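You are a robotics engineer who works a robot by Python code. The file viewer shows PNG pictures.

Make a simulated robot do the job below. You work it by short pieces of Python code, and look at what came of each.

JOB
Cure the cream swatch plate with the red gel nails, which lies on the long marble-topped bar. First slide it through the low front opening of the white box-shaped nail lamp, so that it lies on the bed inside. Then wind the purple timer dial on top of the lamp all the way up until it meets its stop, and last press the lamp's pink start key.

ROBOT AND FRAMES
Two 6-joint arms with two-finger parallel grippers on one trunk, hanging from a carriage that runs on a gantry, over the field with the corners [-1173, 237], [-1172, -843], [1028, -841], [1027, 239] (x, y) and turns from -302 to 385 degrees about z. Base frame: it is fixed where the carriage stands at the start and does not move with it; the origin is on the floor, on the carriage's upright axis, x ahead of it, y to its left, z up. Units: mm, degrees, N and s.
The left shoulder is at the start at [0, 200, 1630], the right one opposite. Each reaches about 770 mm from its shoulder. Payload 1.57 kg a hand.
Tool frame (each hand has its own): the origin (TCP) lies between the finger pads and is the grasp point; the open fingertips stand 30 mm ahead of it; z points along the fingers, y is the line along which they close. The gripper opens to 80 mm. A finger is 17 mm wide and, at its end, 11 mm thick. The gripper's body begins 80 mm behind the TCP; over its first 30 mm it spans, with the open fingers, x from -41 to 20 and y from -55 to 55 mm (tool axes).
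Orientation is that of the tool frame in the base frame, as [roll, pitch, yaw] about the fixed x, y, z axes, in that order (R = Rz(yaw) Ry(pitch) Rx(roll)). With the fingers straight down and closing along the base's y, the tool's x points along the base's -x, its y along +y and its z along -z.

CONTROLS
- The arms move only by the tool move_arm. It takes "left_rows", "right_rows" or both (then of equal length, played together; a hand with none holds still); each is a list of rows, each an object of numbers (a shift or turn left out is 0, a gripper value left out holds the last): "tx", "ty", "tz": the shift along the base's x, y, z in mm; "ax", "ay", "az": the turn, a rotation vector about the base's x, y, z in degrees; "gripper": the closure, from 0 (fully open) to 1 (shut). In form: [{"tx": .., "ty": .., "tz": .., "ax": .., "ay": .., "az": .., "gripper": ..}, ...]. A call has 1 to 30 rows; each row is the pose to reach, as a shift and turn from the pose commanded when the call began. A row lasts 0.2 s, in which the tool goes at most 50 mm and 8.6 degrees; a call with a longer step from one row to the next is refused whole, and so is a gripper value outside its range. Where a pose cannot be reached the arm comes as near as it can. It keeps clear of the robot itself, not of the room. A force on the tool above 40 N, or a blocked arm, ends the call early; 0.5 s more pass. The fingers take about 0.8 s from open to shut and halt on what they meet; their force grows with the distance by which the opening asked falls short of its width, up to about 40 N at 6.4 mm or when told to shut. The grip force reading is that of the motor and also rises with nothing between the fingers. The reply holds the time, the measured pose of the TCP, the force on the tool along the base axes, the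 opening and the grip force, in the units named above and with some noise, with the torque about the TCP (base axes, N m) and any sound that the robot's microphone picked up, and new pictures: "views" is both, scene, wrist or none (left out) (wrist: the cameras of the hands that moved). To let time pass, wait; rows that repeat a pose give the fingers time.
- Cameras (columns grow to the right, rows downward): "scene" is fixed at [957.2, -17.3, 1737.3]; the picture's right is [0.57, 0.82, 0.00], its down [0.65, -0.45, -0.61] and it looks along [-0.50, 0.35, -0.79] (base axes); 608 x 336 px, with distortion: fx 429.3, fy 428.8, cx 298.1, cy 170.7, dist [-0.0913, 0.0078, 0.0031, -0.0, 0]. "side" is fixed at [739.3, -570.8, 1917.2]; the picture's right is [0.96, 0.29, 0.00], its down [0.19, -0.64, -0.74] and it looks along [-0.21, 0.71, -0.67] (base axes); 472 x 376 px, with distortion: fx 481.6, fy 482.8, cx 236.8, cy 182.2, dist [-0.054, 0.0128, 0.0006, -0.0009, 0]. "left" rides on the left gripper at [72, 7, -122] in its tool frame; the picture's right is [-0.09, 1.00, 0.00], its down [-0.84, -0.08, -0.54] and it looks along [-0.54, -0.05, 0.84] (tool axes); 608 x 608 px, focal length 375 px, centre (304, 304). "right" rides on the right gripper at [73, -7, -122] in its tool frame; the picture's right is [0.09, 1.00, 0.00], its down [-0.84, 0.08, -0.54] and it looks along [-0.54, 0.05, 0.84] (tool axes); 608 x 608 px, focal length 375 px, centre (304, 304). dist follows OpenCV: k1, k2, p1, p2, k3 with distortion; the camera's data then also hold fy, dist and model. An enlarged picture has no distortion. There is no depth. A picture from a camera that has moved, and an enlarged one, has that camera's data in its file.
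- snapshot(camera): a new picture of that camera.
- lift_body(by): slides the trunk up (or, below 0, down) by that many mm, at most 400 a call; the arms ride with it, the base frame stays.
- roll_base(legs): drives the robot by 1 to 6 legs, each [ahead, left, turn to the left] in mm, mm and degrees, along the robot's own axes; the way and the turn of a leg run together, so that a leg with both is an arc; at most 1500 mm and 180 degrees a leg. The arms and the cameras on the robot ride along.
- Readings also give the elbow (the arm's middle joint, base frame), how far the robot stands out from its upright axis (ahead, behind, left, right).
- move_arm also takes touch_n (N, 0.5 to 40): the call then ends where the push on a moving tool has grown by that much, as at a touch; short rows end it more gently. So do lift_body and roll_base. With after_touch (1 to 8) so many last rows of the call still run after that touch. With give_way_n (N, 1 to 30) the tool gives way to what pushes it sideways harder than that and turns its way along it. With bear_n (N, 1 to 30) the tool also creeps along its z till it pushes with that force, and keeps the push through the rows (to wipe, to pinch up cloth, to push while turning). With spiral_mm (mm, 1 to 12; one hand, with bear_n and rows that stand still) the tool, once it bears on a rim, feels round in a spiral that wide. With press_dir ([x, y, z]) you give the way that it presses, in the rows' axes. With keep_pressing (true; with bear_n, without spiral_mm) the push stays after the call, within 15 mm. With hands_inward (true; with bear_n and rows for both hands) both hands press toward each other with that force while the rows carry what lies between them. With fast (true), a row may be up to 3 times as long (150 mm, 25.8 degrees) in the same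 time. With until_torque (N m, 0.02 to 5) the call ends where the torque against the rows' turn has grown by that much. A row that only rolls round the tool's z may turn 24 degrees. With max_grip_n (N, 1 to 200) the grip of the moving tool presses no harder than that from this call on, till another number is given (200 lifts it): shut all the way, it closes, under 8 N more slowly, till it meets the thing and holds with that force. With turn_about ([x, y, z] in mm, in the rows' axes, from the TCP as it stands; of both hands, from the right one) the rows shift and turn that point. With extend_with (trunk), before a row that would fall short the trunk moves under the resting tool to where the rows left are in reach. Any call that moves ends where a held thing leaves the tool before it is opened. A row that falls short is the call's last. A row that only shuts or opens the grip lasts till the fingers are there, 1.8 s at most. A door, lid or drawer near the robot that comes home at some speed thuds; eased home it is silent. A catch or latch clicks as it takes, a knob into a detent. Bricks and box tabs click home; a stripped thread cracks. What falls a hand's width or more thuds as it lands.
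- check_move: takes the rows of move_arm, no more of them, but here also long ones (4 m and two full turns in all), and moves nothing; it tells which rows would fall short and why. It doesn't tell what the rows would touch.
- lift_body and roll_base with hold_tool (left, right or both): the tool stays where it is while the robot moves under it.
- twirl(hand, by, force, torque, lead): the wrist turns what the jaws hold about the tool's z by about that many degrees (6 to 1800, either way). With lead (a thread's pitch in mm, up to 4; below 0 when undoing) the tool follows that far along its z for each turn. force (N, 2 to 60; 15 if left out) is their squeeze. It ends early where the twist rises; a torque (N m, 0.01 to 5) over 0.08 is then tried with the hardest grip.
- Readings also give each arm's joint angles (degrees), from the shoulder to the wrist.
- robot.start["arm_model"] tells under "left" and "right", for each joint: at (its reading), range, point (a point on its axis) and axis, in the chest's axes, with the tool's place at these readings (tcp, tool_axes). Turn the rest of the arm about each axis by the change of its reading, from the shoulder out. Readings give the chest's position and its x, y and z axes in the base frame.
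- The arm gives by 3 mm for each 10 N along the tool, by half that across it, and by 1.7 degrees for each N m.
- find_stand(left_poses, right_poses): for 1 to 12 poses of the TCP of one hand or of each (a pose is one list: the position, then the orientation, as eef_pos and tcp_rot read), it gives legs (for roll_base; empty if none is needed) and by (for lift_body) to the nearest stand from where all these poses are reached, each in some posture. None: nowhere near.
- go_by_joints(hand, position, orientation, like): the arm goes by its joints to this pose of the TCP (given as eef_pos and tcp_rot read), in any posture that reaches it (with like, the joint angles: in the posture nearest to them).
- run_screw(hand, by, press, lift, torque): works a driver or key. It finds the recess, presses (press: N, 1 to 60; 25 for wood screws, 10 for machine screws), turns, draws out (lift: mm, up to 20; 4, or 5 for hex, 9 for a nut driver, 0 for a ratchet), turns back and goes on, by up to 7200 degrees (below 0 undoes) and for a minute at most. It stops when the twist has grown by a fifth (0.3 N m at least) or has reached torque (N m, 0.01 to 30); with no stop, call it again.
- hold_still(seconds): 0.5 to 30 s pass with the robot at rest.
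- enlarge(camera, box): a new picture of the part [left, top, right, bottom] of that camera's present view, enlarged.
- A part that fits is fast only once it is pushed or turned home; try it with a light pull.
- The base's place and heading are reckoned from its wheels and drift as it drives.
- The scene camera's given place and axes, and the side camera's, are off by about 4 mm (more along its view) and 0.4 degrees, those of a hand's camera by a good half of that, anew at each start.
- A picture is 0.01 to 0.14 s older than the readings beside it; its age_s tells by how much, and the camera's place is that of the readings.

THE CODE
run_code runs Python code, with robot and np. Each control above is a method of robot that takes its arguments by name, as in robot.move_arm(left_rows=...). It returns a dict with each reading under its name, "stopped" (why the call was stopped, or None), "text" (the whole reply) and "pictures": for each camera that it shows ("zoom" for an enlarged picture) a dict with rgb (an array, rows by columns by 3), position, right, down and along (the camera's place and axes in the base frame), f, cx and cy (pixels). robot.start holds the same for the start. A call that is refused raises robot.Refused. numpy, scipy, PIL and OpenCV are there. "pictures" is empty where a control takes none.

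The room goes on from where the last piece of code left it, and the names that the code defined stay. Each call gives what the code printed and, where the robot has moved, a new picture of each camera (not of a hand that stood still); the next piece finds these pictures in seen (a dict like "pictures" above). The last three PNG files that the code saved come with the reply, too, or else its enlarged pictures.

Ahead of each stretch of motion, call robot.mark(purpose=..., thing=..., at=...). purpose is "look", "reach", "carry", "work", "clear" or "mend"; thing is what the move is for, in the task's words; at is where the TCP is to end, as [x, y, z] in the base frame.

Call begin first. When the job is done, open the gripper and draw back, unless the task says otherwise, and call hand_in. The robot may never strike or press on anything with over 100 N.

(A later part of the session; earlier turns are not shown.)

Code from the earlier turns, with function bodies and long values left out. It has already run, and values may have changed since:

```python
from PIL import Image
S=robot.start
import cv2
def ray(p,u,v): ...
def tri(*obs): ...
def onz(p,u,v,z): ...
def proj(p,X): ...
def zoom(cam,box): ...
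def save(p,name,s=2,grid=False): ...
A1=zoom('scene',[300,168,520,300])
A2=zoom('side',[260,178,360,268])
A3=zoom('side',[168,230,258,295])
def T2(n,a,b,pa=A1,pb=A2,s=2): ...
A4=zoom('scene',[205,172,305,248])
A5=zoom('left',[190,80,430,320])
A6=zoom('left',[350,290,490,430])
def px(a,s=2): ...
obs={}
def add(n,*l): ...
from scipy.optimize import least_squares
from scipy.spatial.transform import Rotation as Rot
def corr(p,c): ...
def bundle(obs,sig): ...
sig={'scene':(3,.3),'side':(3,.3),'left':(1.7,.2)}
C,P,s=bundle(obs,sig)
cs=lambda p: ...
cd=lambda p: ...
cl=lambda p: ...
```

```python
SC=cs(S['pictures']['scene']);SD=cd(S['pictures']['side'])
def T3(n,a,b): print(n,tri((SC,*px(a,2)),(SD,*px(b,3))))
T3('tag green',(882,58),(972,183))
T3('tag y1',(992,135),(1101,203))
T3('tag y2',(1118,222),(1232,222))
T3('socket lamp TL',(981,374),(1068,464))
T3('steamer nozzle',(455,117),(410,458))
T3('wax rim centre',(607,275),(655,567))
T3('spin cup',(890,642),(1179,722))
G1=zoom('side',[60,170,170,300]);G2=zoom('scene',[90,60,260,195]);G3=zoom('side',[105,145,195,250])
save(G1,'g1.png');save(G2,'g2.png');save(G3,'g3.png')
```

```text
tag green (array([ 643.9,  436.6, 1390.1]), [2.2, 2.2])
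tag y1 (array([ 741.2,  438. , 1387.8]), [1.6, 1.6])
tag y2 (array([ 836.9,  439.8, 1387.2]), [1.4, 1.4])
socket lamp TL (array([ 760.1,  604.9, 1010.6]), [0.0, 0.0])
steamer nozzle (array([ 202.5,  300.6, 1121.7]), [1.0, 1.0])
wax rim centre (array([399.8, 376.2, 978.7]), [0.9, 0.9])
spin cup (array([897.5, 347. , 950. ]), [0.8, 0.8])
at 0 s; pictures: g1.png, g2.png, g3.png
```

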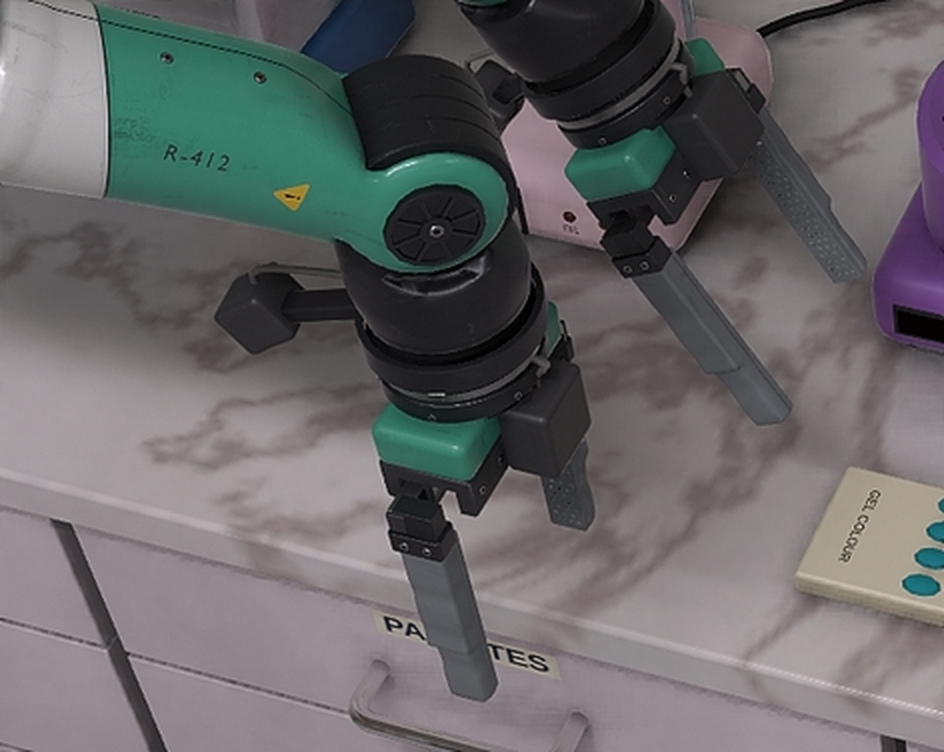

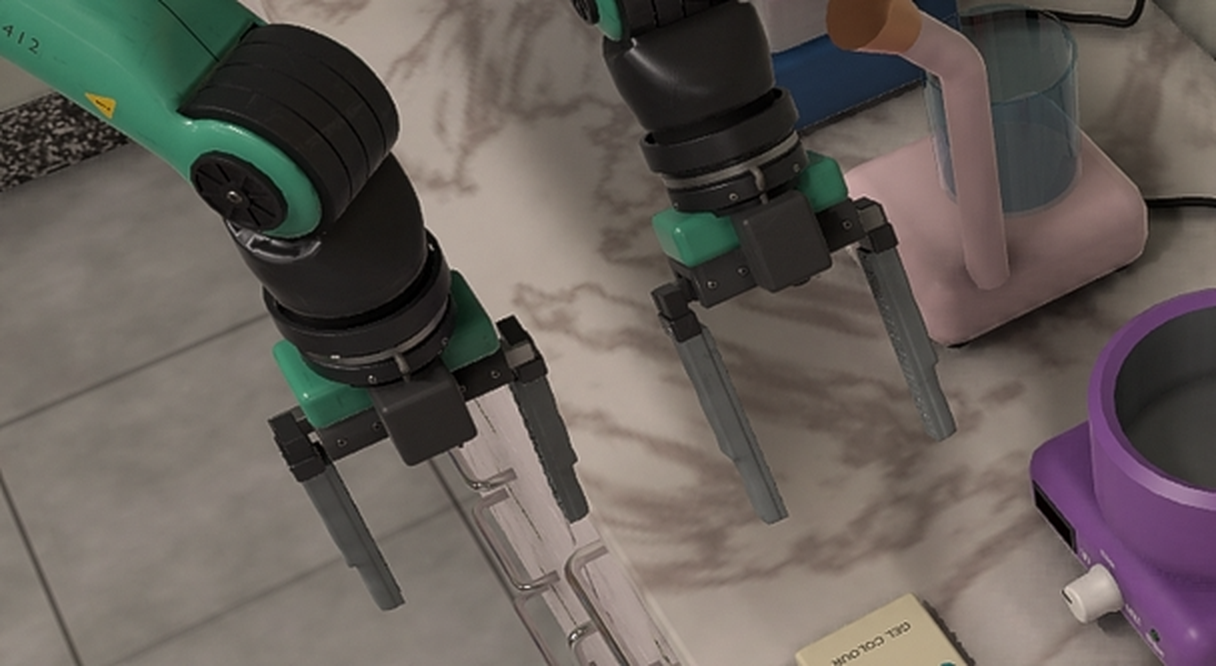

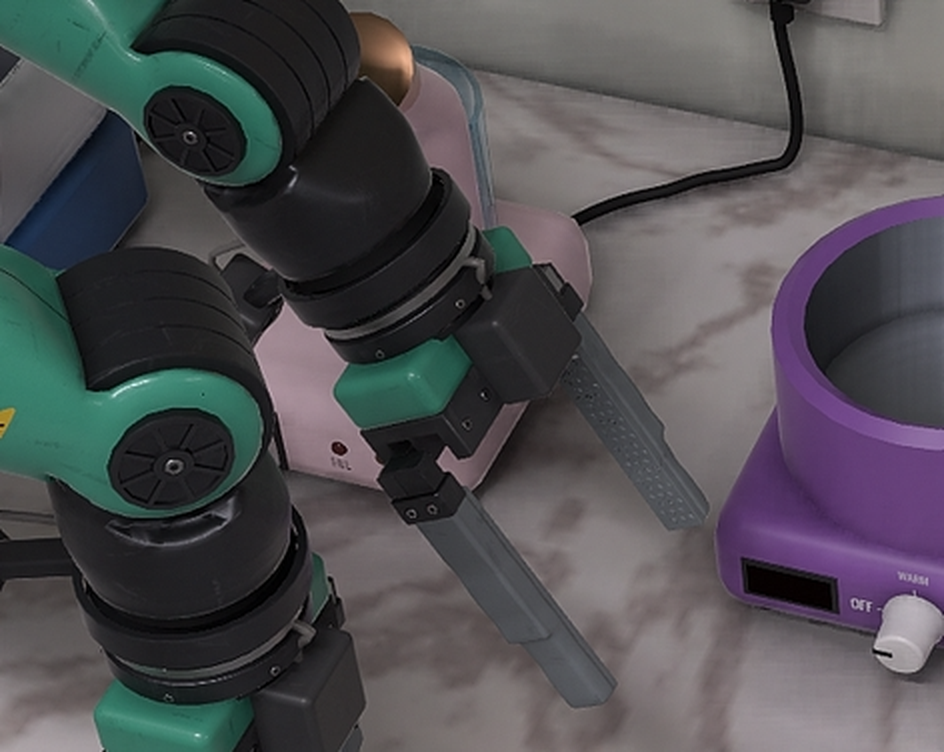

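```python
AM=S['arm_model']
def fk(h,q):
    m=AM[h];R=np.eye(3);t=np.zeros(3);pts=[]
    for i in range(7):
        a=np.array(m['axis'][i]);p=np.array(m['point'][i]);pts.append(R@p+t)
        if np.linalg.norm(a)<.5: continue
        Ri=Rot.from_rotvec(a/np.linalg.norm(a)*np.radians(q[i]-m['at'][i])).as_matrix()
        t=R@(p-Ri@p)+t;R=R@Ri
    return R@np.array(m['tcp'])+t,R@np.array(m['tool_axes']).T,pts
def toolR(head,tilt):
    # fingers point along heading, tilt below level, camera up
    h=np.radians(head);t=np.radians(tilt)
    z=np.array([np.cos(h)*np.cos(t),np.sin(h)*np.cos(t),-np.sin(t)]);x=np.array([np.cos(h)*np.sin(t),np.sin(h)*np.sin(t),np.cos(t)])
    return np.c_[x,np.cross(z,x),z]
def rpy(R): return Rot.from_matrix(R).as_euler('xyz',degrees=True).round(2).tolist()
def Rof(e): return Rot.from_euler('xyz',e,degrees=True).as_matrix()
idx=[0,1,3,4,5,6]
def ik(h,p,R,chest,q0):
    rg=np.array(AM[h]['range'])[idx]
    def f(x):
        q=np.zeros(7);q[idx]=x;pp,RR,_=fk(h,q)
        return np.r_[pp+chest-p,np.degrees(Rot.from_matrix(RR@R.T).as_rotvec())*3]
    s=least_squares(f,np.clip(np.array(q0,float)[idx],rg[:,0]+.01,rg[:,1]-.01),bounds=(rg[:,0],rg[:,1]))
    q=np.zeros(7);q[idx]=s.x
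    return q.round(1),round(float(np.linalg.norm(s.fun)),2)
TH=27
Rg=toolR(18,TH);Ri=toolR(90,TH)
pg=np.array([499,220.5,870])-30*Rg[:,2]
print(pg,rpy(Rg))
for bx in (0,100,150,180):
  for q0 in ([0,0,0,70,90,40,90],[0,0,0,70,-90,40,-90]):
    print(bx,ik('left',pg,Rg,np.array([bx,0,1420]),q0),ik('left',pg+[0,0,45],Rg,np.array([bx,0,1420]),q0))
for cz in (1440,1420,1400):
  for tip in ([669,240,895],[669,380,882]):
    print(cz,tip,ik('left',np.array(tip)-30*Ri[:,2],Ri,np.array([365,0,cz]),[-20,20,0,40,90,90,30]))
for rows in ([{'tz':-20}],[{'tz':-40}],[{'tz':-80}],[{'tz':20}],[{'tx':20,'ty':20}],[{'tx':40,'ty':40}],[{'tx':-20,'ty':-20}],[{'tx':84,'ty':-232}]):
    print(rows,robot.check_move(right_rows=rows)['text'])
print(robot.find_stand(left_poses=[[714,414,992,180,0,180],[714,414,1025,180,0,180],[730,342,996,180,0,180]])['text'])
```

```text
[473.57807317 212.23991526 883.61971499] [180.0, -63.0, 18.0]
0 (array([ -9.9,  12.9,   0. ,  47.1,  90. ,  24.7, 103.6]), 0.0) (array([ -9.9,   6.7,   0. ,  68.6, 119.7,  28.7,  70.4]), 0.0)
0 (array([ -9.9,  12.9,   0. ,  47.1, -90. , -24.6, -76.5]), 0.0) (array([  -9.9,    6.7,    0. ,   68.6,  -60.2,  -28.7, -109.6]), 0.0)
100 (array([-15.1,  -8.1,   0. ,  73.1, 101.2,  29.8,  93.7]), 0.0) (array([-15.1, -12.3,   0. ,  89.1, 119.2,  33.9,  72.6]), 0.0)
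100 (array([-15.1,  -8.1,   0. ,  73.1, -78.8, -29.7, -86.3]), 0.0) (array([ -15.1,  -12.3,    0. ,   89.1,  -60.8,  -33.9, -107.5]), 0.0)
150 (array([-20.4, -16.5,   0. ,  80.2,  99.9,  34.2,  97.9]), 0.0) (array([-20.4, -20.8,   0. ,  95.5, 114.7,  37.5,  79.7]), 0.0)
150 (array([-20.3, -16.5,   0. ,  80.2, -80.1, -34.1, -82.2]), 0.0) (array([ -20.3,  -20.8,    0. ,   95.5,  -65.3,  -37.5, -100.3]), 0.0)
180 (array([-25.7, -21.1,   0. ,  83.2,  99.2,  38.5, 101.8]), 0.0) (array([-25.7, -25.6,   0. ,  98.3, 111.5,  41.4,  85.7]), 0.0)
180 (array([-25.6, -21.1,   0. ,  83.2, -80.8, -38.5, -78.3]), 0.0) (array([-25.6, -25.6,   0. ,  98.3, -68.5, -41.3, -94.4]), 0.0)
1440 [669, 240, 895] (array([-31.5,  33.4,   0. ,  14.4, 130.8,  89.7, 140.8]), 9.75)
1440 [669, 380, 882] (array([ -8.8,  22.8,   0. ,  27.5, 116.3,  79.3, 129.3]), 0.0)
1420 [669, 240, 895] (array([-31.6,  34.8,   0. ,  14.4, 130.5,  93.1, 139.8]), 0.49)
1420 [669, 380, 882] (array([ -8.8,  16.1,   0. ,  45.7, 117.8,  84.6, 118.9]), 0.0)
1400 [669, 240, 895] (array([-31.6,  24.7,   0. ,  40.8, 128.6, 103.7, 127.1]), 0.0)
1400 [669, 380, 882] (array([ -8.8,  12.8,   0. ,  56.6, 118.2,  88.1, 112.3]), 0.0)
[{'tz': -20}] right hand would fall short: row 1 (row 1: the arm is stretched; short by 17.0 mm and 0.0 degrees; no clear posture reaches the last pose from here; with extend_with the robot looks for a place from which the rows are in reach)
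[{'tz': -40}] right hand would fall short: row 1 (row 1: the arm is stretched; short by 37.0 mm and 0.0 degrees; no clear posture reaches the last pose from here; with extend_with the robot looks for a place from which the rows are in reach)
[{'tz': -80}] right hand would fall short: row 1 (row 1: the arm is stretched; short by 77.0 mm and 0.0 degrees; no clear posture reaches the last pose from here; with extend_with the robot looks for a place from which the rows are in reach)
[{'tz': 20}] right hand would fall short: row 1 (row 1: joint 5 at its end (1 is at the shoulder); short by 20.0 mm and 0.0 degrees; no clear posture reaches the last pose from here; it does with the tool turned by [21.0, -21.0, 0.0] degrees about the base axes; with extend_with the robot looks for a place from which the rows are in reach)
[{'tx': 20, 'ty': 20}] right hand would fall short: row 1 (row 1: the arm is stretched; short by 25.0 mm and 0.0 degrees; no clear posture reaches the last pose from here; with extend_with the robot looks for a place from which the rows are in reach)
[{'tx': 40, 'ty': 40}] right hand would fall short: row 1 (row 1: the arm is stretched; short by 53.0 mm and 0.0 degrees; no clear posture reaches the last pose from here; with extend_with the robot looks for a place from which the rows are in reach)
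[{'tx': -20, 'ty': -20}] right hand would fall short: row 1 (row 1: joint 5 at its end (1 is at the shoulder); short by 27.0 mm and 0.0 degrees; no clear posture reaches the last pose from here; it does with the tool turned by [11.0, -11.0, 0.0] degrees about the base axes; with extend_with the robot looks for a place from which the rows are in reach)
[{'tx': 84, 'ty': -232}] right hand would fall short: row 1 (row 1: joint 5 at its end (1 is at the shoulder); short by 235.0 mm and 0.0 degrees; another posture of the arm reaches the last pose; with extend_with the robot looks for a place from which the rows are in reach)
legs: [[750.0, 150.0, 0.0]]
by: 0.0
at 0 s; pictures: scene, side
```

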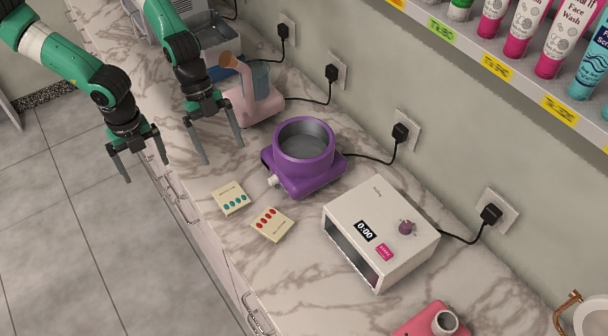

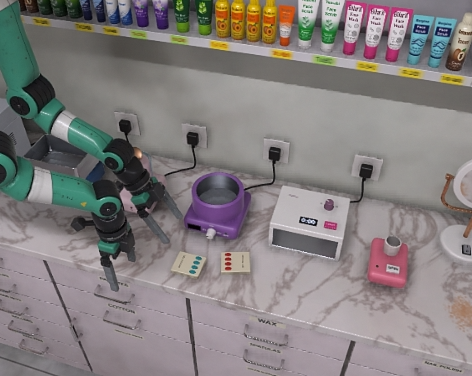

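```python
def pose(r,h): return np.array(r[h+'_eef_pos'],float),Rof(r[h+'_tcp_rot'])
def mkrows(p0,R0,poses,grip=None):
    rows=[];prev=np.zeros(3)
    for i,(p,R) in enumerate(poses):
        d=np.array(p)-p0;v=np.degrees(Rot.from_matrix(R@R0.T).as_rotvec());n=np.linalg.norm(v)
        if n>1e-6:
            v2=v*(n-360)/n
            if np.linalg.norm(v2-prev)<np.linalg.norm(v-prev): v=v2
        prev=v
        r=dict(zip(('tx','ty','tz','ax','ay','az'),[round(float(a),3) for a in (*d,*v)]))
        if grip is not None and grip[i] is not None: r['gripper']=float(grip[i])
        rows.append(r)
    return rows
def steps(p0,R0,poses):
    a=[(p0,R0)]+list(poses)
    return max(np.linalg.norm(a[i+1][0]-a[i][0]) for i in range(len(poses))),max(np.degrees(Rot.from_matrix(a[i+1][1]@a[i][1].T).magnitude()) for i in range(len(poses)))
def posik(h,p,chest,q):
    q=np.array(q,float)
    def f(x):
        qq=q.copy();qq[[0,1,3]]=x;return fk(h,qq)[0]+chest-p
    s=least_squares(f,np.clip(q[[0,1,3]],[-106,-65,14.6],[106,123,146]),bounds=([-107,-66,14.5],[107,124,147]));q[[0,1,3]]=s.x
    return q,np.linalg.norm(s.fun)
ch0=np.array(S['chest position'])
chG=np.array([195,-20,1420.])
dirg=np.array([np.cos(np.radians(18)),np.sin(np.radians(18)),0])
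pre=pg-8*dirg+[0,0,40]
q1,e=ik('left',pre,Rg,chG,[-20,-20,0,90,110,40,90]);print(q1,e,'elbow',fk('left',q1)[2][3]+chG)
qg,e=ik('left',pg,Rg,chG,q1);print(qg,e,'elbow',fk('left',qg)[2][3]+chG)
q0=np.array(S['left_joint angles']);pl0,Rl0,_=fk('left',q0);pl0=pl0+ch0
p1=pre-chG+ch0
N=27;LP=[];q=q0.copy()
for i in range(1,N+1):
    s_=i/N
    q[4]=q1[4]*s_**1.8;q[5]=q0[5]+(q1[5]-q0[5])*(1-(1-s_)**1.5);q[6]=(q1[4]+q1[6])*s_-q[4]
    q,e=posik('left',pl0+(p1-pl0)*(1-(1-s_)**1.6),ch0,q)
    p,R,pts=fk('left',q);LP.append((p+ch0,R))
    print(i,q.round(0),round(e,1),(p+ch0).round(0),R[:,2].round(2),'cam',(p+ch0+R@[80,7,-135]).round(0),'elb',(pts[3]+ch0).round(0))
print(steps(pl0,Rl0,LP))
qr0=np.array(S['right_joint angles']);pr0,Rr0,_=fk('right',qr0);pr0=pr0+ch0
RP=[]
for i in range(1,N+1):
    s_=min(1,i/14);s_=s_*s_*(3-2*s_);q=qr0.copy();q[0]=qr0[0]*(1-s_);p,R,_=fk('right',q);RP.append((p+ch0,R))
Lrows=mkrows(pl0,Rl0,LP);Rrows=mkrows(pr0,Rr0,RP)
print(robot.check_move(left_rows=Lrows,right_rows=Rrows)['text'])
probe=LP+[(p1,toolR(40,TH)),(p1,toolR(60,TH)),(p1+[0,60,-30],toolR(85,TH))]
print('probe',robot.check_move(left_rows=mkrows(pl0,Rl0,probe))['text'])
for j2,j4 in ((34,21),(36,19),(38,17),(40,15),(43,12),(46,9)):
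    q=qr0.copy();q[1]=j2;q[3]=j4;p,R,_=fk('right',q)
    print(j2,j4,np.hypot(p[0],p[1]+199.6).round(1),p[2].round(1),robot.check_move(right_rows=mkrows(pr0,Rr0,[(p+ch0,R)]))['text'])
```

```text
[-21.7 -29.8   0.   99.  107.6  36.6  89. ] 0.0 elbow [  82.06091806  224.52337328 1140.62595986]
[-18.5 -24.6   0.   85.1  94.6  32.1 103.2] 0.0 elbow [ 104.21666228  209.95896583 1130.75975594]
1 [  0.  -7.   0.  73.   0. -33.   7.] 0.0 [ 318.  202. 1008.] [ 0.54  0.   -0.84] cam [ 177.  198. 1079.] elb [  -4.  200. 1326.]
2 [  1. -10.   0.  75.   1. -29.  14.] 0.0 [ 315.  204. 1016.] [ 0.59  0.   -0.81] cam [ 171.  189. 1078.] elb [ -18.  200. 1326.]
3 [  2. -12.   0.  77.   2. -25.  20.] 0.0 [ 312.  205. 1023.] [ 0.64  0.   -0.77] cam [ 167.  180. 1078.] elb [ -30.  199. 1327.]
4 [  2. -14.   0.  78.   3. -21.  26.] 0.0 [ 309.  207. 1031.] [ 0.68  0.   -0.73] cam [ 164.  172. 1080.] elb [ -41.  199. 1328.]
5 [  3. -16.   0.  79.   5. -17.  31.] 0.0 [ 307.  209. 1038.] [ 0.72  0.01 -0.7 ] cam [ 163.  164. 1083.] elb [ -50.  198. 1330.]
6 [  3. -17.   0.  80.   7. -14.  37.] 0.0 [ 304.  210. 1045.] [ 0.75  0.01 -0.66] cam [ 163.  156. 1087.] elb [ -58.  197. 1331.]
7 [  3. -19.   0.  80.   9. -10.  41.] 0.0 [ 302.  212. 1051.] [ 0.78  0.02 -0.62] cam [ 163.  150. 1093.] elb [ -65.  196. 1333.]
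8 [  4. -20.   0.  81.  12.  -7.  46.] 0.0 [ 299.  213. 1058.] [ 0.81  0.03 -0.59] cam [ 165.  144. 1099.] elb [ -71.  196. 1334.]
9 [  3. -21.   0.  81.  15.  -3.  51.] 0.0 [ 297.  215. 1064.] [ 0.83  0.03 -0.55] cam [ 166.  139. 1106.] elb [ -77.  196. 1335.]
10 [  3. -22.   0.  81.  18.  -0.  55.] 0.0 [ 295.  216. 1070.] [ 0.85  0.05 -0.52] cam [ 168.  135. 1114.] elb [ -81.  196. 1337.]
11 [  2. -23.   0.  81.  21.   3.  59.] 0.0 [ 292.  217. 1076.] [ 0.87  0.06 -0.49] cam [ 169.  132. 1123.] elb [ -86.  197. 1338.]
12 [  2. -23.   0.  81.  25.   6.  62.] 0.0 [ 290.  219. 1082.] [ 0.89  0.07 -0.45] cam [ 171.  130. 1132.] elb [ -89.  198. 1339.]
13 [  0. -24.   0.  81.  29.   9.  66.] 0.0 [ 288.  220. 1087.] [ 0.9   0.08 -0.43] cam [ 173.  129. 1141.] elb [ -93.  200. 1340.]
14 [ -1. -25.   0.  81.  33.  12.  69.] 0.0 [ 286.  221. 1092.] [ 0.91  0.1  -0.4 ] cam [ 174.  128. 1151.] elb [ -95.  202. 1341.]
15 [ -3. -25.   0.  81.  37.  15.  72.] 0.0 [ 285.  222. 1097.] [ 0.92  0.11 -0.38] cam [ 175.  129. 1161.] elb [ -98.  205. 1342.]
16 [ -5. -26.   0.  81.  42.  17.  75.] 0.0 [ 283.  223. 1102.] [ 0.93  0.13 -0.36] cam [ 176.  130. 1170.] elb [-100.  208. 1343.]
17 [ -7. -26.   0.  82.  47.  20.  77.] 0.0 [ 281.  224. 1107.] [ 0.93  0.14 -0.34] cam [ 177.  133. 1180.] elb [-102.  212. 1343.]
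18 [ -9. -26.   0.  82.  52.  22.  79.] 0.0 [ 280.  225. 1111.] [ 0.93  0.16 -0.33] cam [ 178.  136. 1190.] elb [-104.  216. 1344.]
19 [-11. -27.   0.  83.  57.  25.  81.] 0.0 [ 278.  226. 1115.] [ 0.93  0.17 -0.32] cam [ 178.  139. 1200.] elb [-105.  221. 1345.]
20 [-14. -27.   0.  84.  63.  27.  83.] 0.0 [ 277.  227. 1119.] [ 0.93  0.19 -0.31] cam [ 179.  144. 1209.] elb [-106.  226. 1346.]
21 [-16. -28.   0.  86.  68.  29.  84.] 0.0 [ 276.  228. 1122.] [ 0.93  0.21 -0.32] cam [ 180.  149. 1219.] elb [-107.  231. 1347.]
22 [-18. -28.   0.  87.  74.  31.  86.] 0.0 [ 274.  228. 1125.] [ 0.92  0.22 -0.32] cam [ 182.  155. 1228.] elb [-108.  235. 1348.]
23 [-20. -29.   0.  89.  81.  32.  87.] 0.0 [ 273.  229. 1128.] [ 0.91  0.24 -0.34] cam [ 183.  162. 1237.] elb [-109.  239. 1349.]
24 [-21. -29.   0.  91.  87.  34.  88.] 0.0 [ 273.  230. 1130.] [ 0.9   0.25 -0.36] cam [ 186.  169. 1246.] elb [-110.  243. 1349.]
25 [-22. -29.   0.  94.  94.  35.  88.] 0.0 [ 272.  230. 1132.] [ 0.88  0.26 -0.39] cam [ 188.  178. 1254.] elb [-111.  245. 1350.]
26 [-22. -30.   0.  96. 101.  36.  89.] 0.0 [ 271.  230. 1133.] [ 0.87  0.27 -0.42] cam [ 191.  187. 1261.] elb [-112.  246. 1351.]
27 [-22. -30.   0.  99. 108.  37.  89.] 0.0 [ 271.  230. 1134.] [ 0.85  0.28 -0.45] cam [ 193.  198. 1266.] elb [-113.  245. 1351.]
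(np.float64(8.532947184563653), np.float64(8.606695020825482))
every row is in reach
probe left hand would fall short: row 30 (row 30: the arm would meet the other arm; short by 38.0 mm and 25.0 degrees; the last pose is in reach with the trunk moved by -100.0 mm; with extend_with the robot looks for a place from which the rows are in reach)
34 21 370.6 -619.6 every row is in reach
36 19 378.6 -612.5 every row is in reach
38 17 386.3 -605.3 every row is in reach
40 15 393.8 -597.7 every row is in reach
43 12 404.5 -585.9 every row is in reach
46 9 414.6 -573.5 every row is in reach
at 0 s; pictures: scene, side
```

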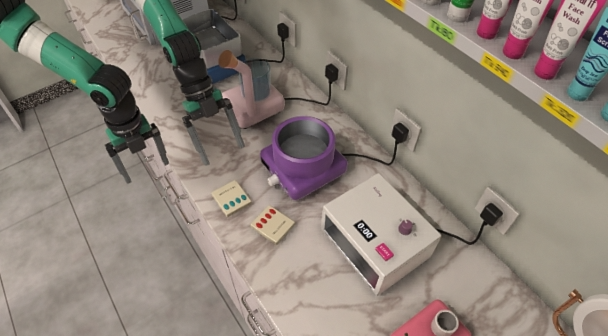

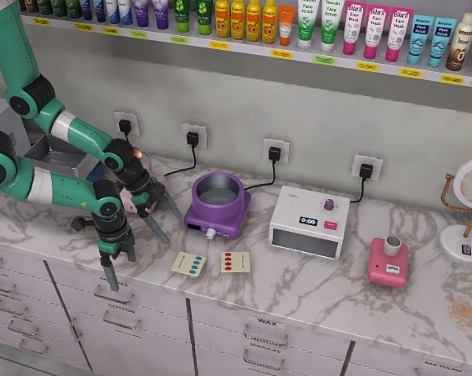

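```python
N1=zoom('scene',[205,40,305,135]);save(N1,'n1.png')
q1b=q1.copy();q1b[0]=-31;q1b[1]=-30;q1b[3]=101;q1b[4]=111;q1b[6]=85
p1,R1,_=fk('left',q1b);p1=p1+ch0;print(p1,rpy(R1))
def hull(p,R):
    pts=[[x,y,z] for x in(-20,0,20) for y in(-57,-30,0,30,57) for z in(-80,-100,-122)]+[[-41,y,z] for y in(-18,18) for z in(-80,-120)]
    pts+=[[x,y,z] for x in(-9,9) for y in(-53,53) for z in range(-70,31,10)]
    pts+=[[x,y,z] for x in(60,105) for y in(-12,26) for z in(-112,-160)]
    pts+=[[45*np.cos(a),45*np.sin(a),z] for a in np.arange(0,6.28,.4) for z in range(-130,-271,-20)]
    return p+np.array(pts)@R.T
noz=np.array([202.5,300.6,1121.7])
N=28;LP=[];q=q0.copy();dm=[]
for i in range(1,N+1):
    s_=i/N
    q[4]=q1b[4]*s_**1.8;q[5]=q0[5]+(q1b[5]-q0[5])*(1-(1-s_)**1.45);q[6]=(q1b[4]+q1b[6])*s_-q[4]
    q,e=posik('left',pl0+(p1-pl0)*(1-(1-s_)**1.6),ch0,q)
    p,R,pts=fk('left',q);LP.append((p+ch0,R));dm.append((round(q[5],1),round(np.linalg.norm(hull(p+ch0,R)-noz,axis=1).min())))
print(dm,steps(pl0,Rl0,LP))
RP=[]
for i in range(1,N+1):
    s_=min(1,i/14);s_=s_*s_*(3-2*s_);q=qr0.copy();q[0]=qr0[0]*(1-s_);p,R,_=fk('right',q);RP.append((p+ch0,R))
Lrows=mkrows(pl0,Rl0,LP);Rrows=mkrows(pr0,Rr0,RP)
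print(robot.check_move(left_rows=Lrows,right_rows=Rrows)['text'])
probe=LP+[(p1,toolR(45,TH)),(p1+[0,60,0],toolR(80,TH))]
print('probe',robot.check_move(left_rows=mkrows(pl0,Rl0,probe),right_rows=Rrows+Rrows[-1:]*2)['text'])
print(ik('left',*probe[-1],ch0,[-40,0,0,70,110,80,120]))
```

```text
[ 273.8157421   182.08798824 1138.77460163] [179.92, -62.38, 8.01]
[(np.float64(-33.1), 60), (np.float64(-29.4), 57), (np.float64(-25.8), 53), (np.float64(-22.2), 47), (np.float64(-18.7), 46), (np.float64(-15.2), 49), (np.float64(-11.8), 55), (np.float64(-8.5), 60), (np.float64(-5.3), 61), (np.float64(-2.1), 62), (np.float64(1.0), 65), (np.float64(4.0), 69), (np.float64(6.9), 71), (np.float64(9.7), 74), (np.float64(12.4), 73), (np.float64(15.1), 72), (np.float64(17.6), 72), (np.float64(20.1), 73), (np.float64(22.4), 75), (np.float64(24.6), 77), (np.float64(26.8), 80), (np.float64(28.7), 81), (np.float64(30.6), 80), (np.float64(32.2), 79), (np.float64(33.7), 79), (np.float64(35.0), 80), (np.float64(36.0), 81), (np.float64(36.6), 81)] (np.float64(8.322607809351535), np.float64(7.898987105496108))
every row is in reach
probe every row is in reach
(array([-33.1,   6.3,   0. ,  69.1, 122.8, 102.9, 114.1]), 0.0)
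at 0 s; pictures: scene, side, n1.png
```

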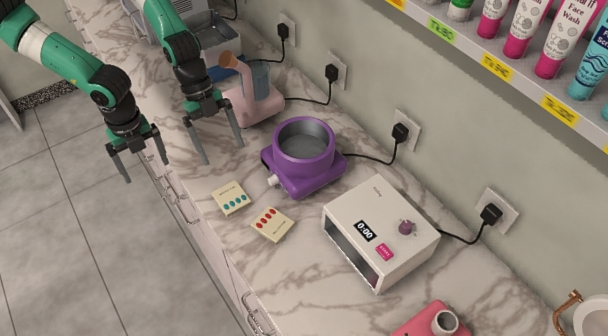

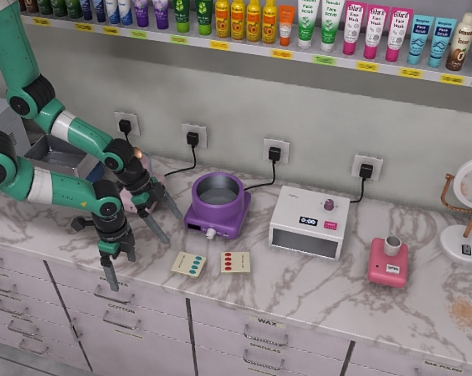

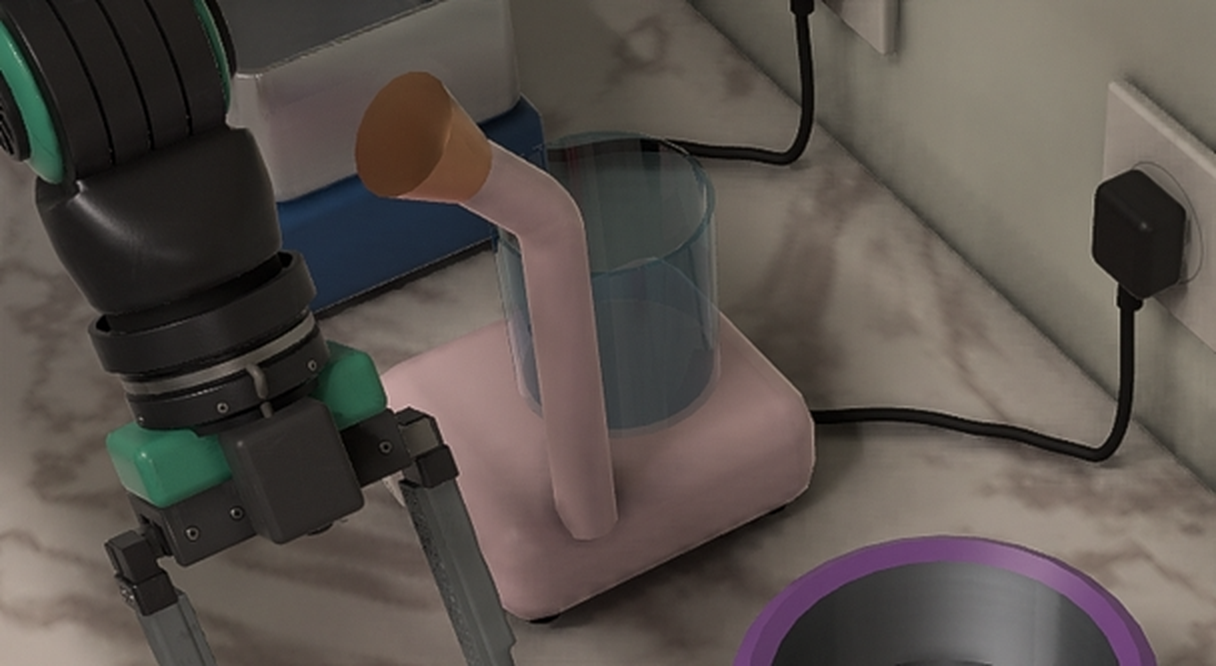

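```python
N=28;LP=[];q=q0.copy();dm=[]
for i in range(1,N+1):
    s_=i/N
    q[4]=q1b[4]*s_**1.8;q[5]=q0[5]+(q1b[5]-q0[5])*(1-(1-s_)**1.45);q[6]=(q1b[4]+q1b[6])*s_-q[4]
    w=1-(1-s_)**np.array([1.6,6,1.6])
    q,e=posik('left',pl0+(p1-pl0)*w,ch0,q)
    p,R,pts=fk('left',q);LP.append((p+ch0,R));dm.append(round(np.linalg.norm(hull(p+ch0,R)-noz,axis=1).min()))
print(min(dm),steps(pl0,Rl0,LP))
Lrows=mkrows(pl0,Rl0,LP)
probe=LP+[(p1,toolR(45,TH)),(p1+[0,60,0],toolR(80,TH))]
t=robot.check_move(left_rows=mkrows(pl0,Rl0,probe),right_rows=Rrows+Rrows[-1:]*2)['text'];print(t)
if t.startswith('every'):
    robot.mark(purpose='reach',thing='cream swatch plate with the red gel nails',at=pg.round(0).tolist())
    r=robot.move_arm(left_rows=Lrows,right_rows=Rrows);print(r['text'])
```

```text
51 (np.float64(8.992976491330335), np.float64(7.6695396289306315))
every row is in reach
time: 6.1
left_eef_pos: [274.0, 181.7, 1138.6]
left_tcp_rot: [-179.9, -62.1, 7.6]
left_wrist_force: [0.6, -0.1, -0.4]
left_wrist_torque: [-0.02, -0.01, -0.03]
left_gripper_width: 79.6
left_gripper_force: 0.1
left_joint angles: [-30.7, -30.0, 0.0, 101.4, 111.9, 36.5, 83.8]
left_elbow: [-103.8, 262.4, 1352.3]
right_eef_pos: [359.2, -200.0, 1001.3]
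right_tcp_rot: [179.9, -0.1, 139.6]
right_wrist_force: [-0.1, -0.3, -0.3]
right_wrist_torque: [0.01, -0.01, -0.01]
right_gripper_width: 79.9
right_gripper_force: 0.0
right_joint angles: [0.1, 31.5, 0.0, 23.0, 0.2, -54.6, 40.2]
right_elbow: [189.3, -203.8, 1389.2]
left joints allow a turn about the tool's z of: [250.0, -80.0]
right joints allow a turn about the tool's z of: [130.0, -210.0]
trunk travel left (down, up): [-629.0, 7.0]
robot x, y, heading: [0.5, 0.5, -0.1]
stands out: [404.0, 175.0, 327.0, 263.0]
chest position: [0.1, 0.7, 1630.3]
chest axes: [[1.0, 0.0, 0.0], [0.0, 1.0, 0.0], [0.0, 0.0, 1.0]]
at 6 s; pictures: scene, right, left, side
```

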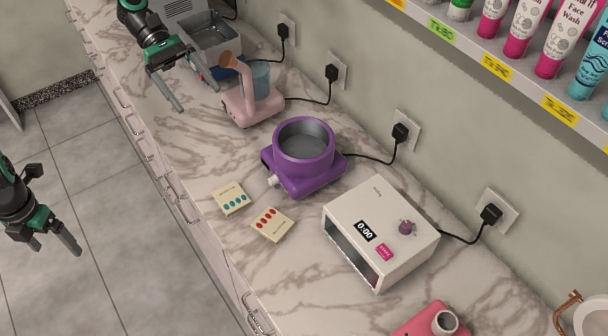

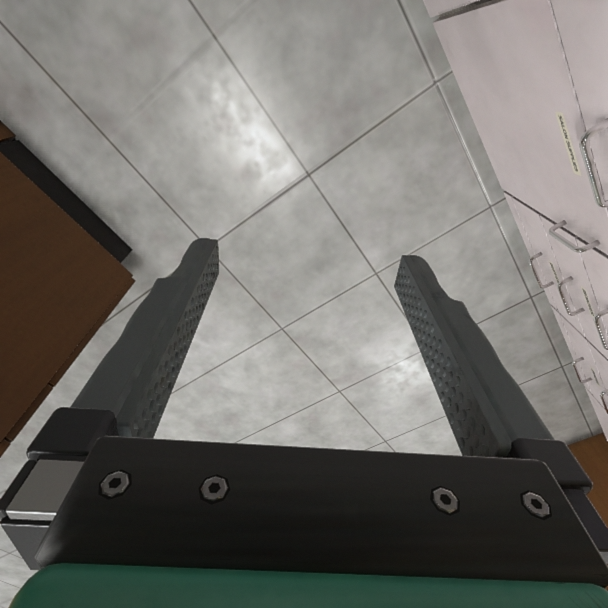

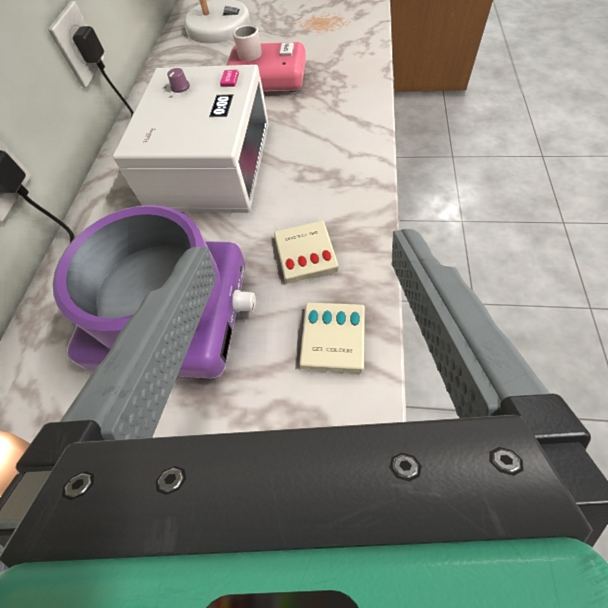

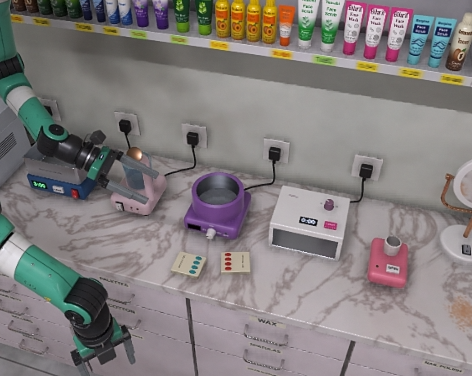

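```python
B0=seen['left'];BR=seen['right']
print('wood ahead',onz(B0,395,91,0),onz(B0,467,90,0),'wood side',onz(BR,131,250,0),onz(BR,15,138,0))
B1=zoom('left',[230,210,400,380]);B2=zoom('left',[105,45,280,220])
save(B1,'b1.png');save(B2,'b2.png')
def blobs(p,kind,amin=20):
    a=p['rgb'].astype(float);R_,G_,B_=a[...,0],a[...,1],a[...,2]
    m=((R_>1.8*G_)&(R_>1.7*B_)&(R_>60)) if kind=='r' else ((G_>1.45*R_)&(B_>1.45*R_)&(G_>50))
    n,l,st,c=cv2.connectedComponentsWithStats(m.astype(np.uint8))
    return [c[i] for i in range(1,n) if st[i,4]>amin]
for k in 'rt':
    for c in blobs(B1,k,100): print(k,c.round(1),onz(B1,*c,873.5))
```

```text
wood ahead [2253.5  -36.1    0. ] [2246.  -413.4    0. ] wood side [ 391.9 -910.3    0. ] [ -19.6 -909.9    0. ]
r [345.6 162.4] [487.5 196.  873.5]
r [302.  172.5] [482.6 211.2 873.5]
r [258.2 182.7] [477.6 226.5 873.5]
r [214.3 192.9] [472.7 241.7 873.5]
t [298.  381.6] [399.1 205.8 873.5]
t [347.4 383.8] [399.2 189.7 873.5]
t [397.1 386. ] [399.2 173.7 873.5]
t [447.1 388.2] [399.2 157.7 873.5]
at 6 s; pictures: b1.png, b2.png
```

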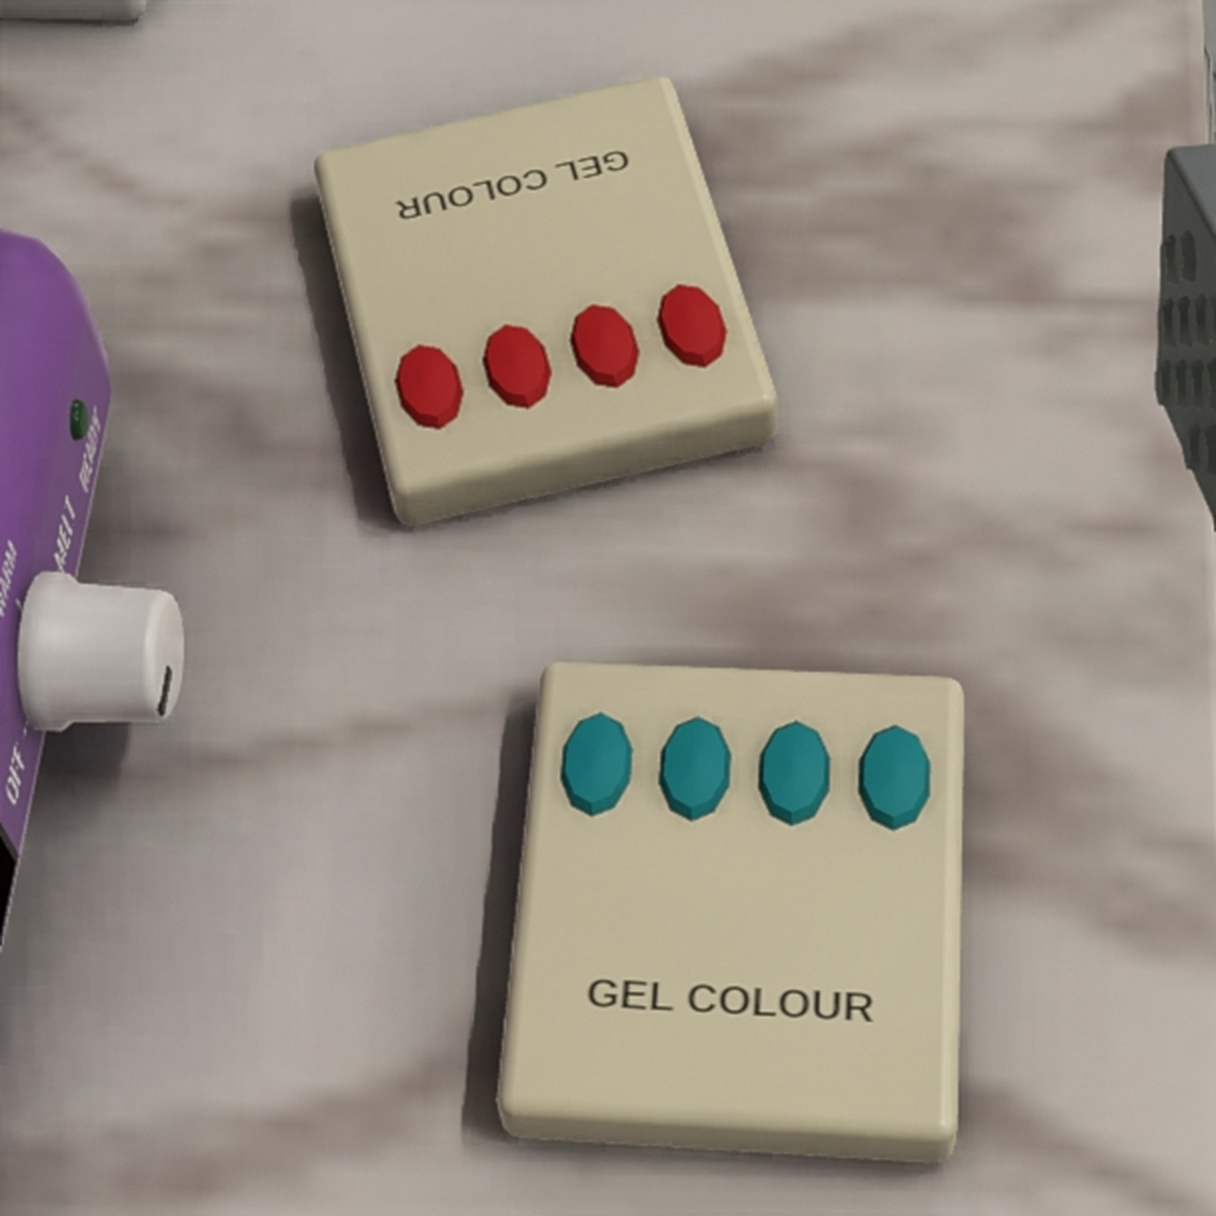

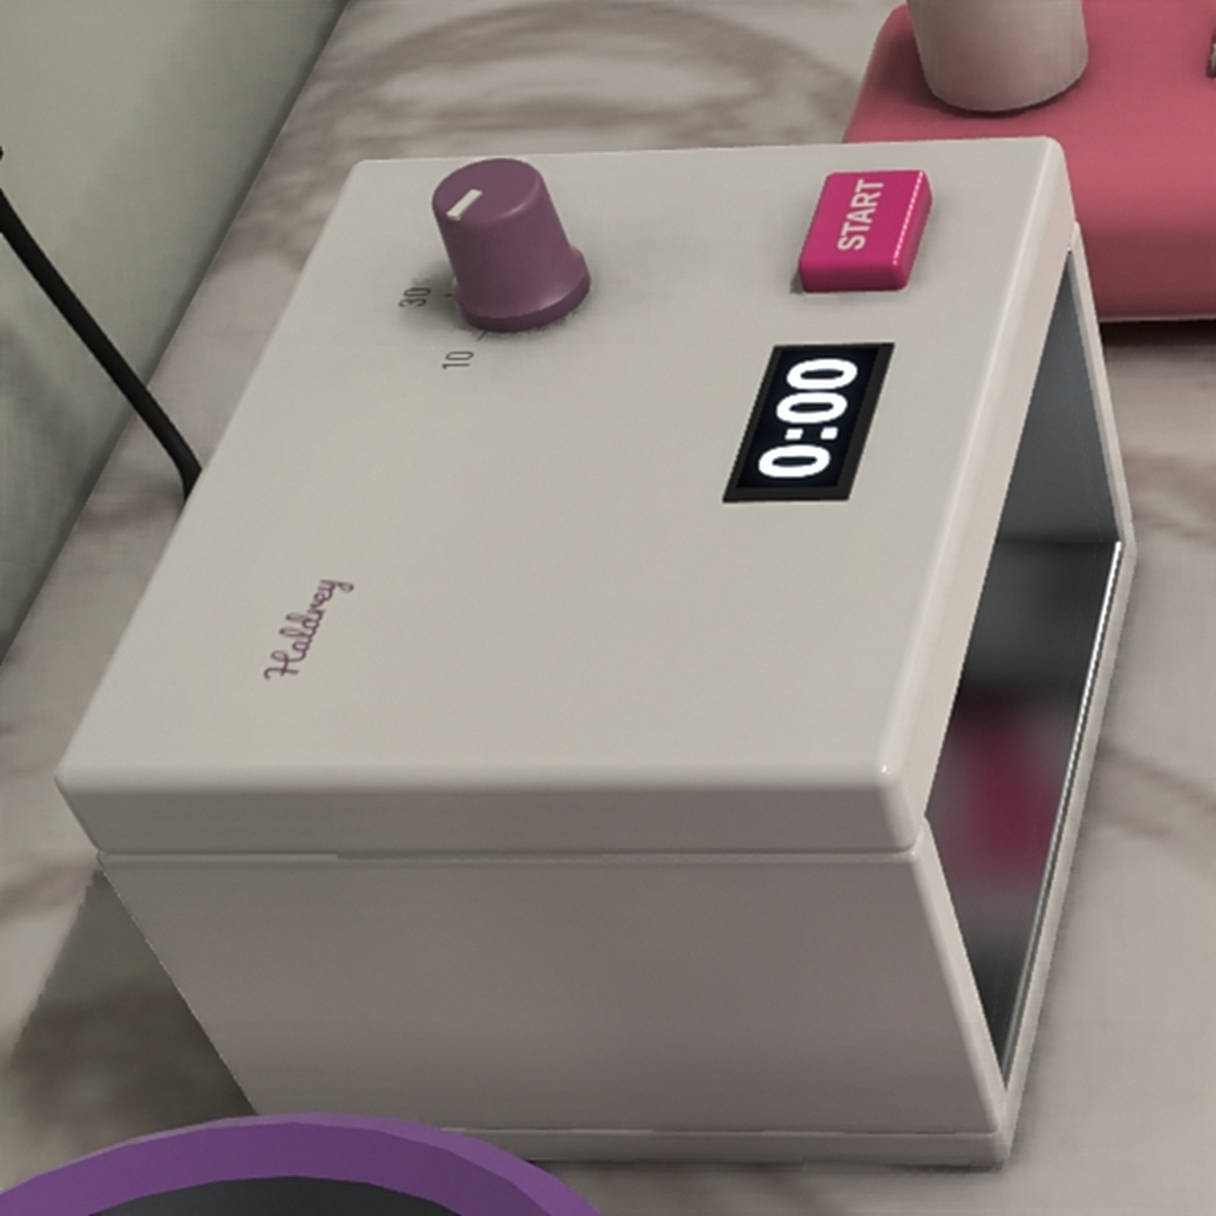

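```python
rB=r
robot.mark(purpose='reach',thing='cream swatch plate with the red gel nails',at=pg.round(0).tolist())
r=robot.roll_base(legs=[[195,-18,0]]);print(r['stopped'],r['left_eef_pos'],r['robot x, y, heading'],r['left_elbow'])
if r['stopped'] is None:
    r=robot.lift_body(by=-205);print(r['text'])
```

```text
None [465.3, 162.4, 1138.0] [189.9, -17.0, -0.0] [87.1, 243.6, 1349.6]
time: 10.8
left_eef_pos: [465.1, 163.4, 933.6]
left_tcp_rot: [-179.5, -62.3, 7.5]
left_wrist_force: [0.3, -0.7, 0.1]
left_wrist_torque: [0.0, 0.0, 0.0]
left_gripper_width: 79.6
left_gripper_force: 0.0
left_joint angles: [-31.1, -30.0, 0.0, 101.4, 111.8, 36.9, 84.0]
left_elbow: [84.5, 245.7, 1148.6]
right_eef_pos: [550.7, -218.2, 796.5]
right_tcp_rot: [179.9, -0.1, 139.6]
right_wrist_force: [-0.4, -0.7, 0.2]
right_wrist_torque: [0.01, -0.03, -0.01]
right_gripper_width: 79.9
right_gripper_force: 0.1
right_joint angles: [0.0, 31.6, 0.0, 23.0, 0.2, -54.7, 40.2]
right_elbow: [379.8, -216.7, 1183.5]
trunk travel left (down, up): [-424.0, 212.0]
robot x, y, heading: [189.8, -19.5, 0.1]
stands out: [405.0, 175.0, 328.0, 263.0]
chest position: [191.4, -19.1, 1424.9]
chest axes: [[1.0, 0.0, 0.0], [0.0, 1.0, 0.0], [0.0, 0.0, 1.0]]
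at 11 s; pictures: scene, right, left, side
```

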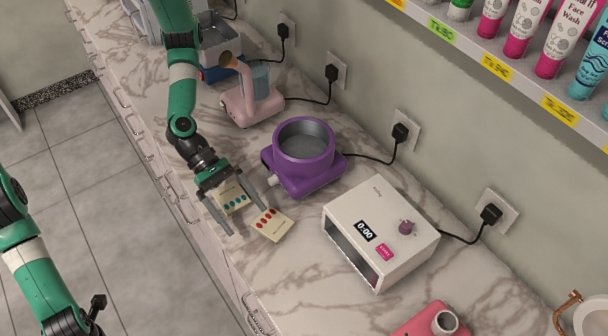

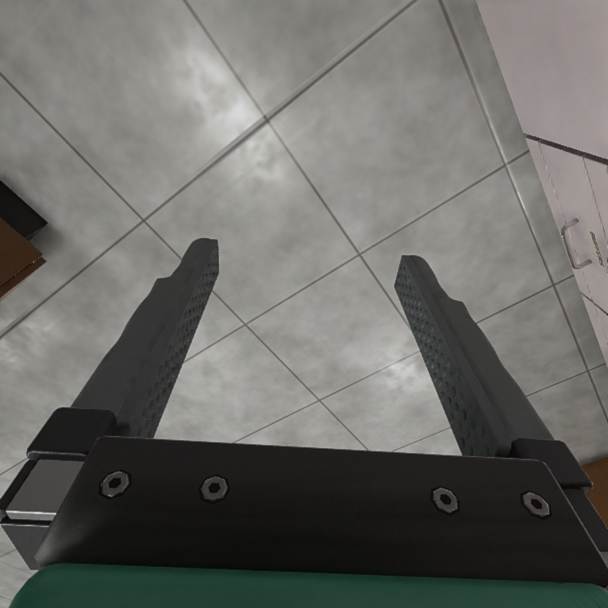

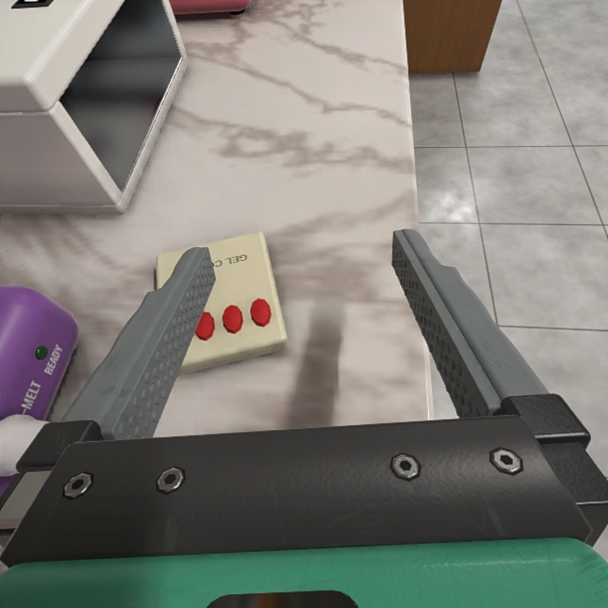

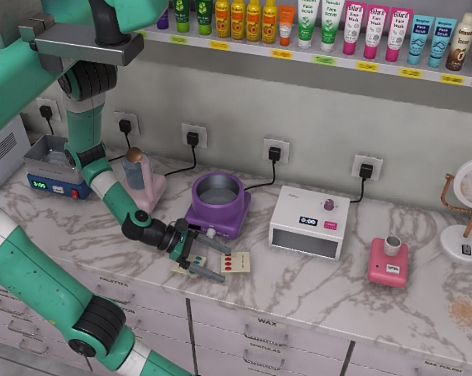

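```python
rC=r;C0=seen['left']
C1=zoom('left',[140,220,300,380]);C2=zoom('left',[170,190,450,470]);C3=zoom('left',[0,0,230,230])
save(C1,'c1.png');save(C3,'c3.png')
for c in blobs(C1,'r',100): print(c.round(1),onz(C1,*c,873.5))
p,R=pose(r,'left')
print(C0['position'],C1['position'],C2['position'],C1['along'],C2['along'])
print('cam in tool',R.T@(C1['position']-p),R.T@C1['right'],R.T@C1['down'],R.T@C1['along'])
im=cv2.resize(C2['rgb'].astype(np.uint8),None,fx=2,fy=2,interpolation=cv2.INTER_CUBIC).copy()
for y in(-39.8,39.8):
  for x in(-8.5,8.5):
    for z in(30,0,-30,-60):
        u=proj(C2,p+R@[x,y,z]);cv2.circle(im,tuple(int(round(a*2+.5)) for a in u),3,(0,255,0),-1)
Image.fromarray(im).save('c2.png')
```

```text
[458.7 351.9] [486.1 193.8 873.5]
[352.1 377.2] [481.2 209.  873.5]
[248.9 406. ] [475.7 223.4 873.5]
[ 392.5  145.2 1055.5] [ 392.5  145.2 1055.5] [ 392.5  145.2 1055.5] [ 0.4788  0.1191 -0.8698] [ 0.4788  0.1191 -0.8698]
cam in tool [  73.36639735    7.49879232 -122.56732784] [-0.09228102  0.99578274 -0.00224683] [-0.83513036 -0.07863472 -0.54429188] [-0.54222681 -0.04826684  0.83883651]
at 11 s; pictures: c1.png, c3.png, c2.png
```

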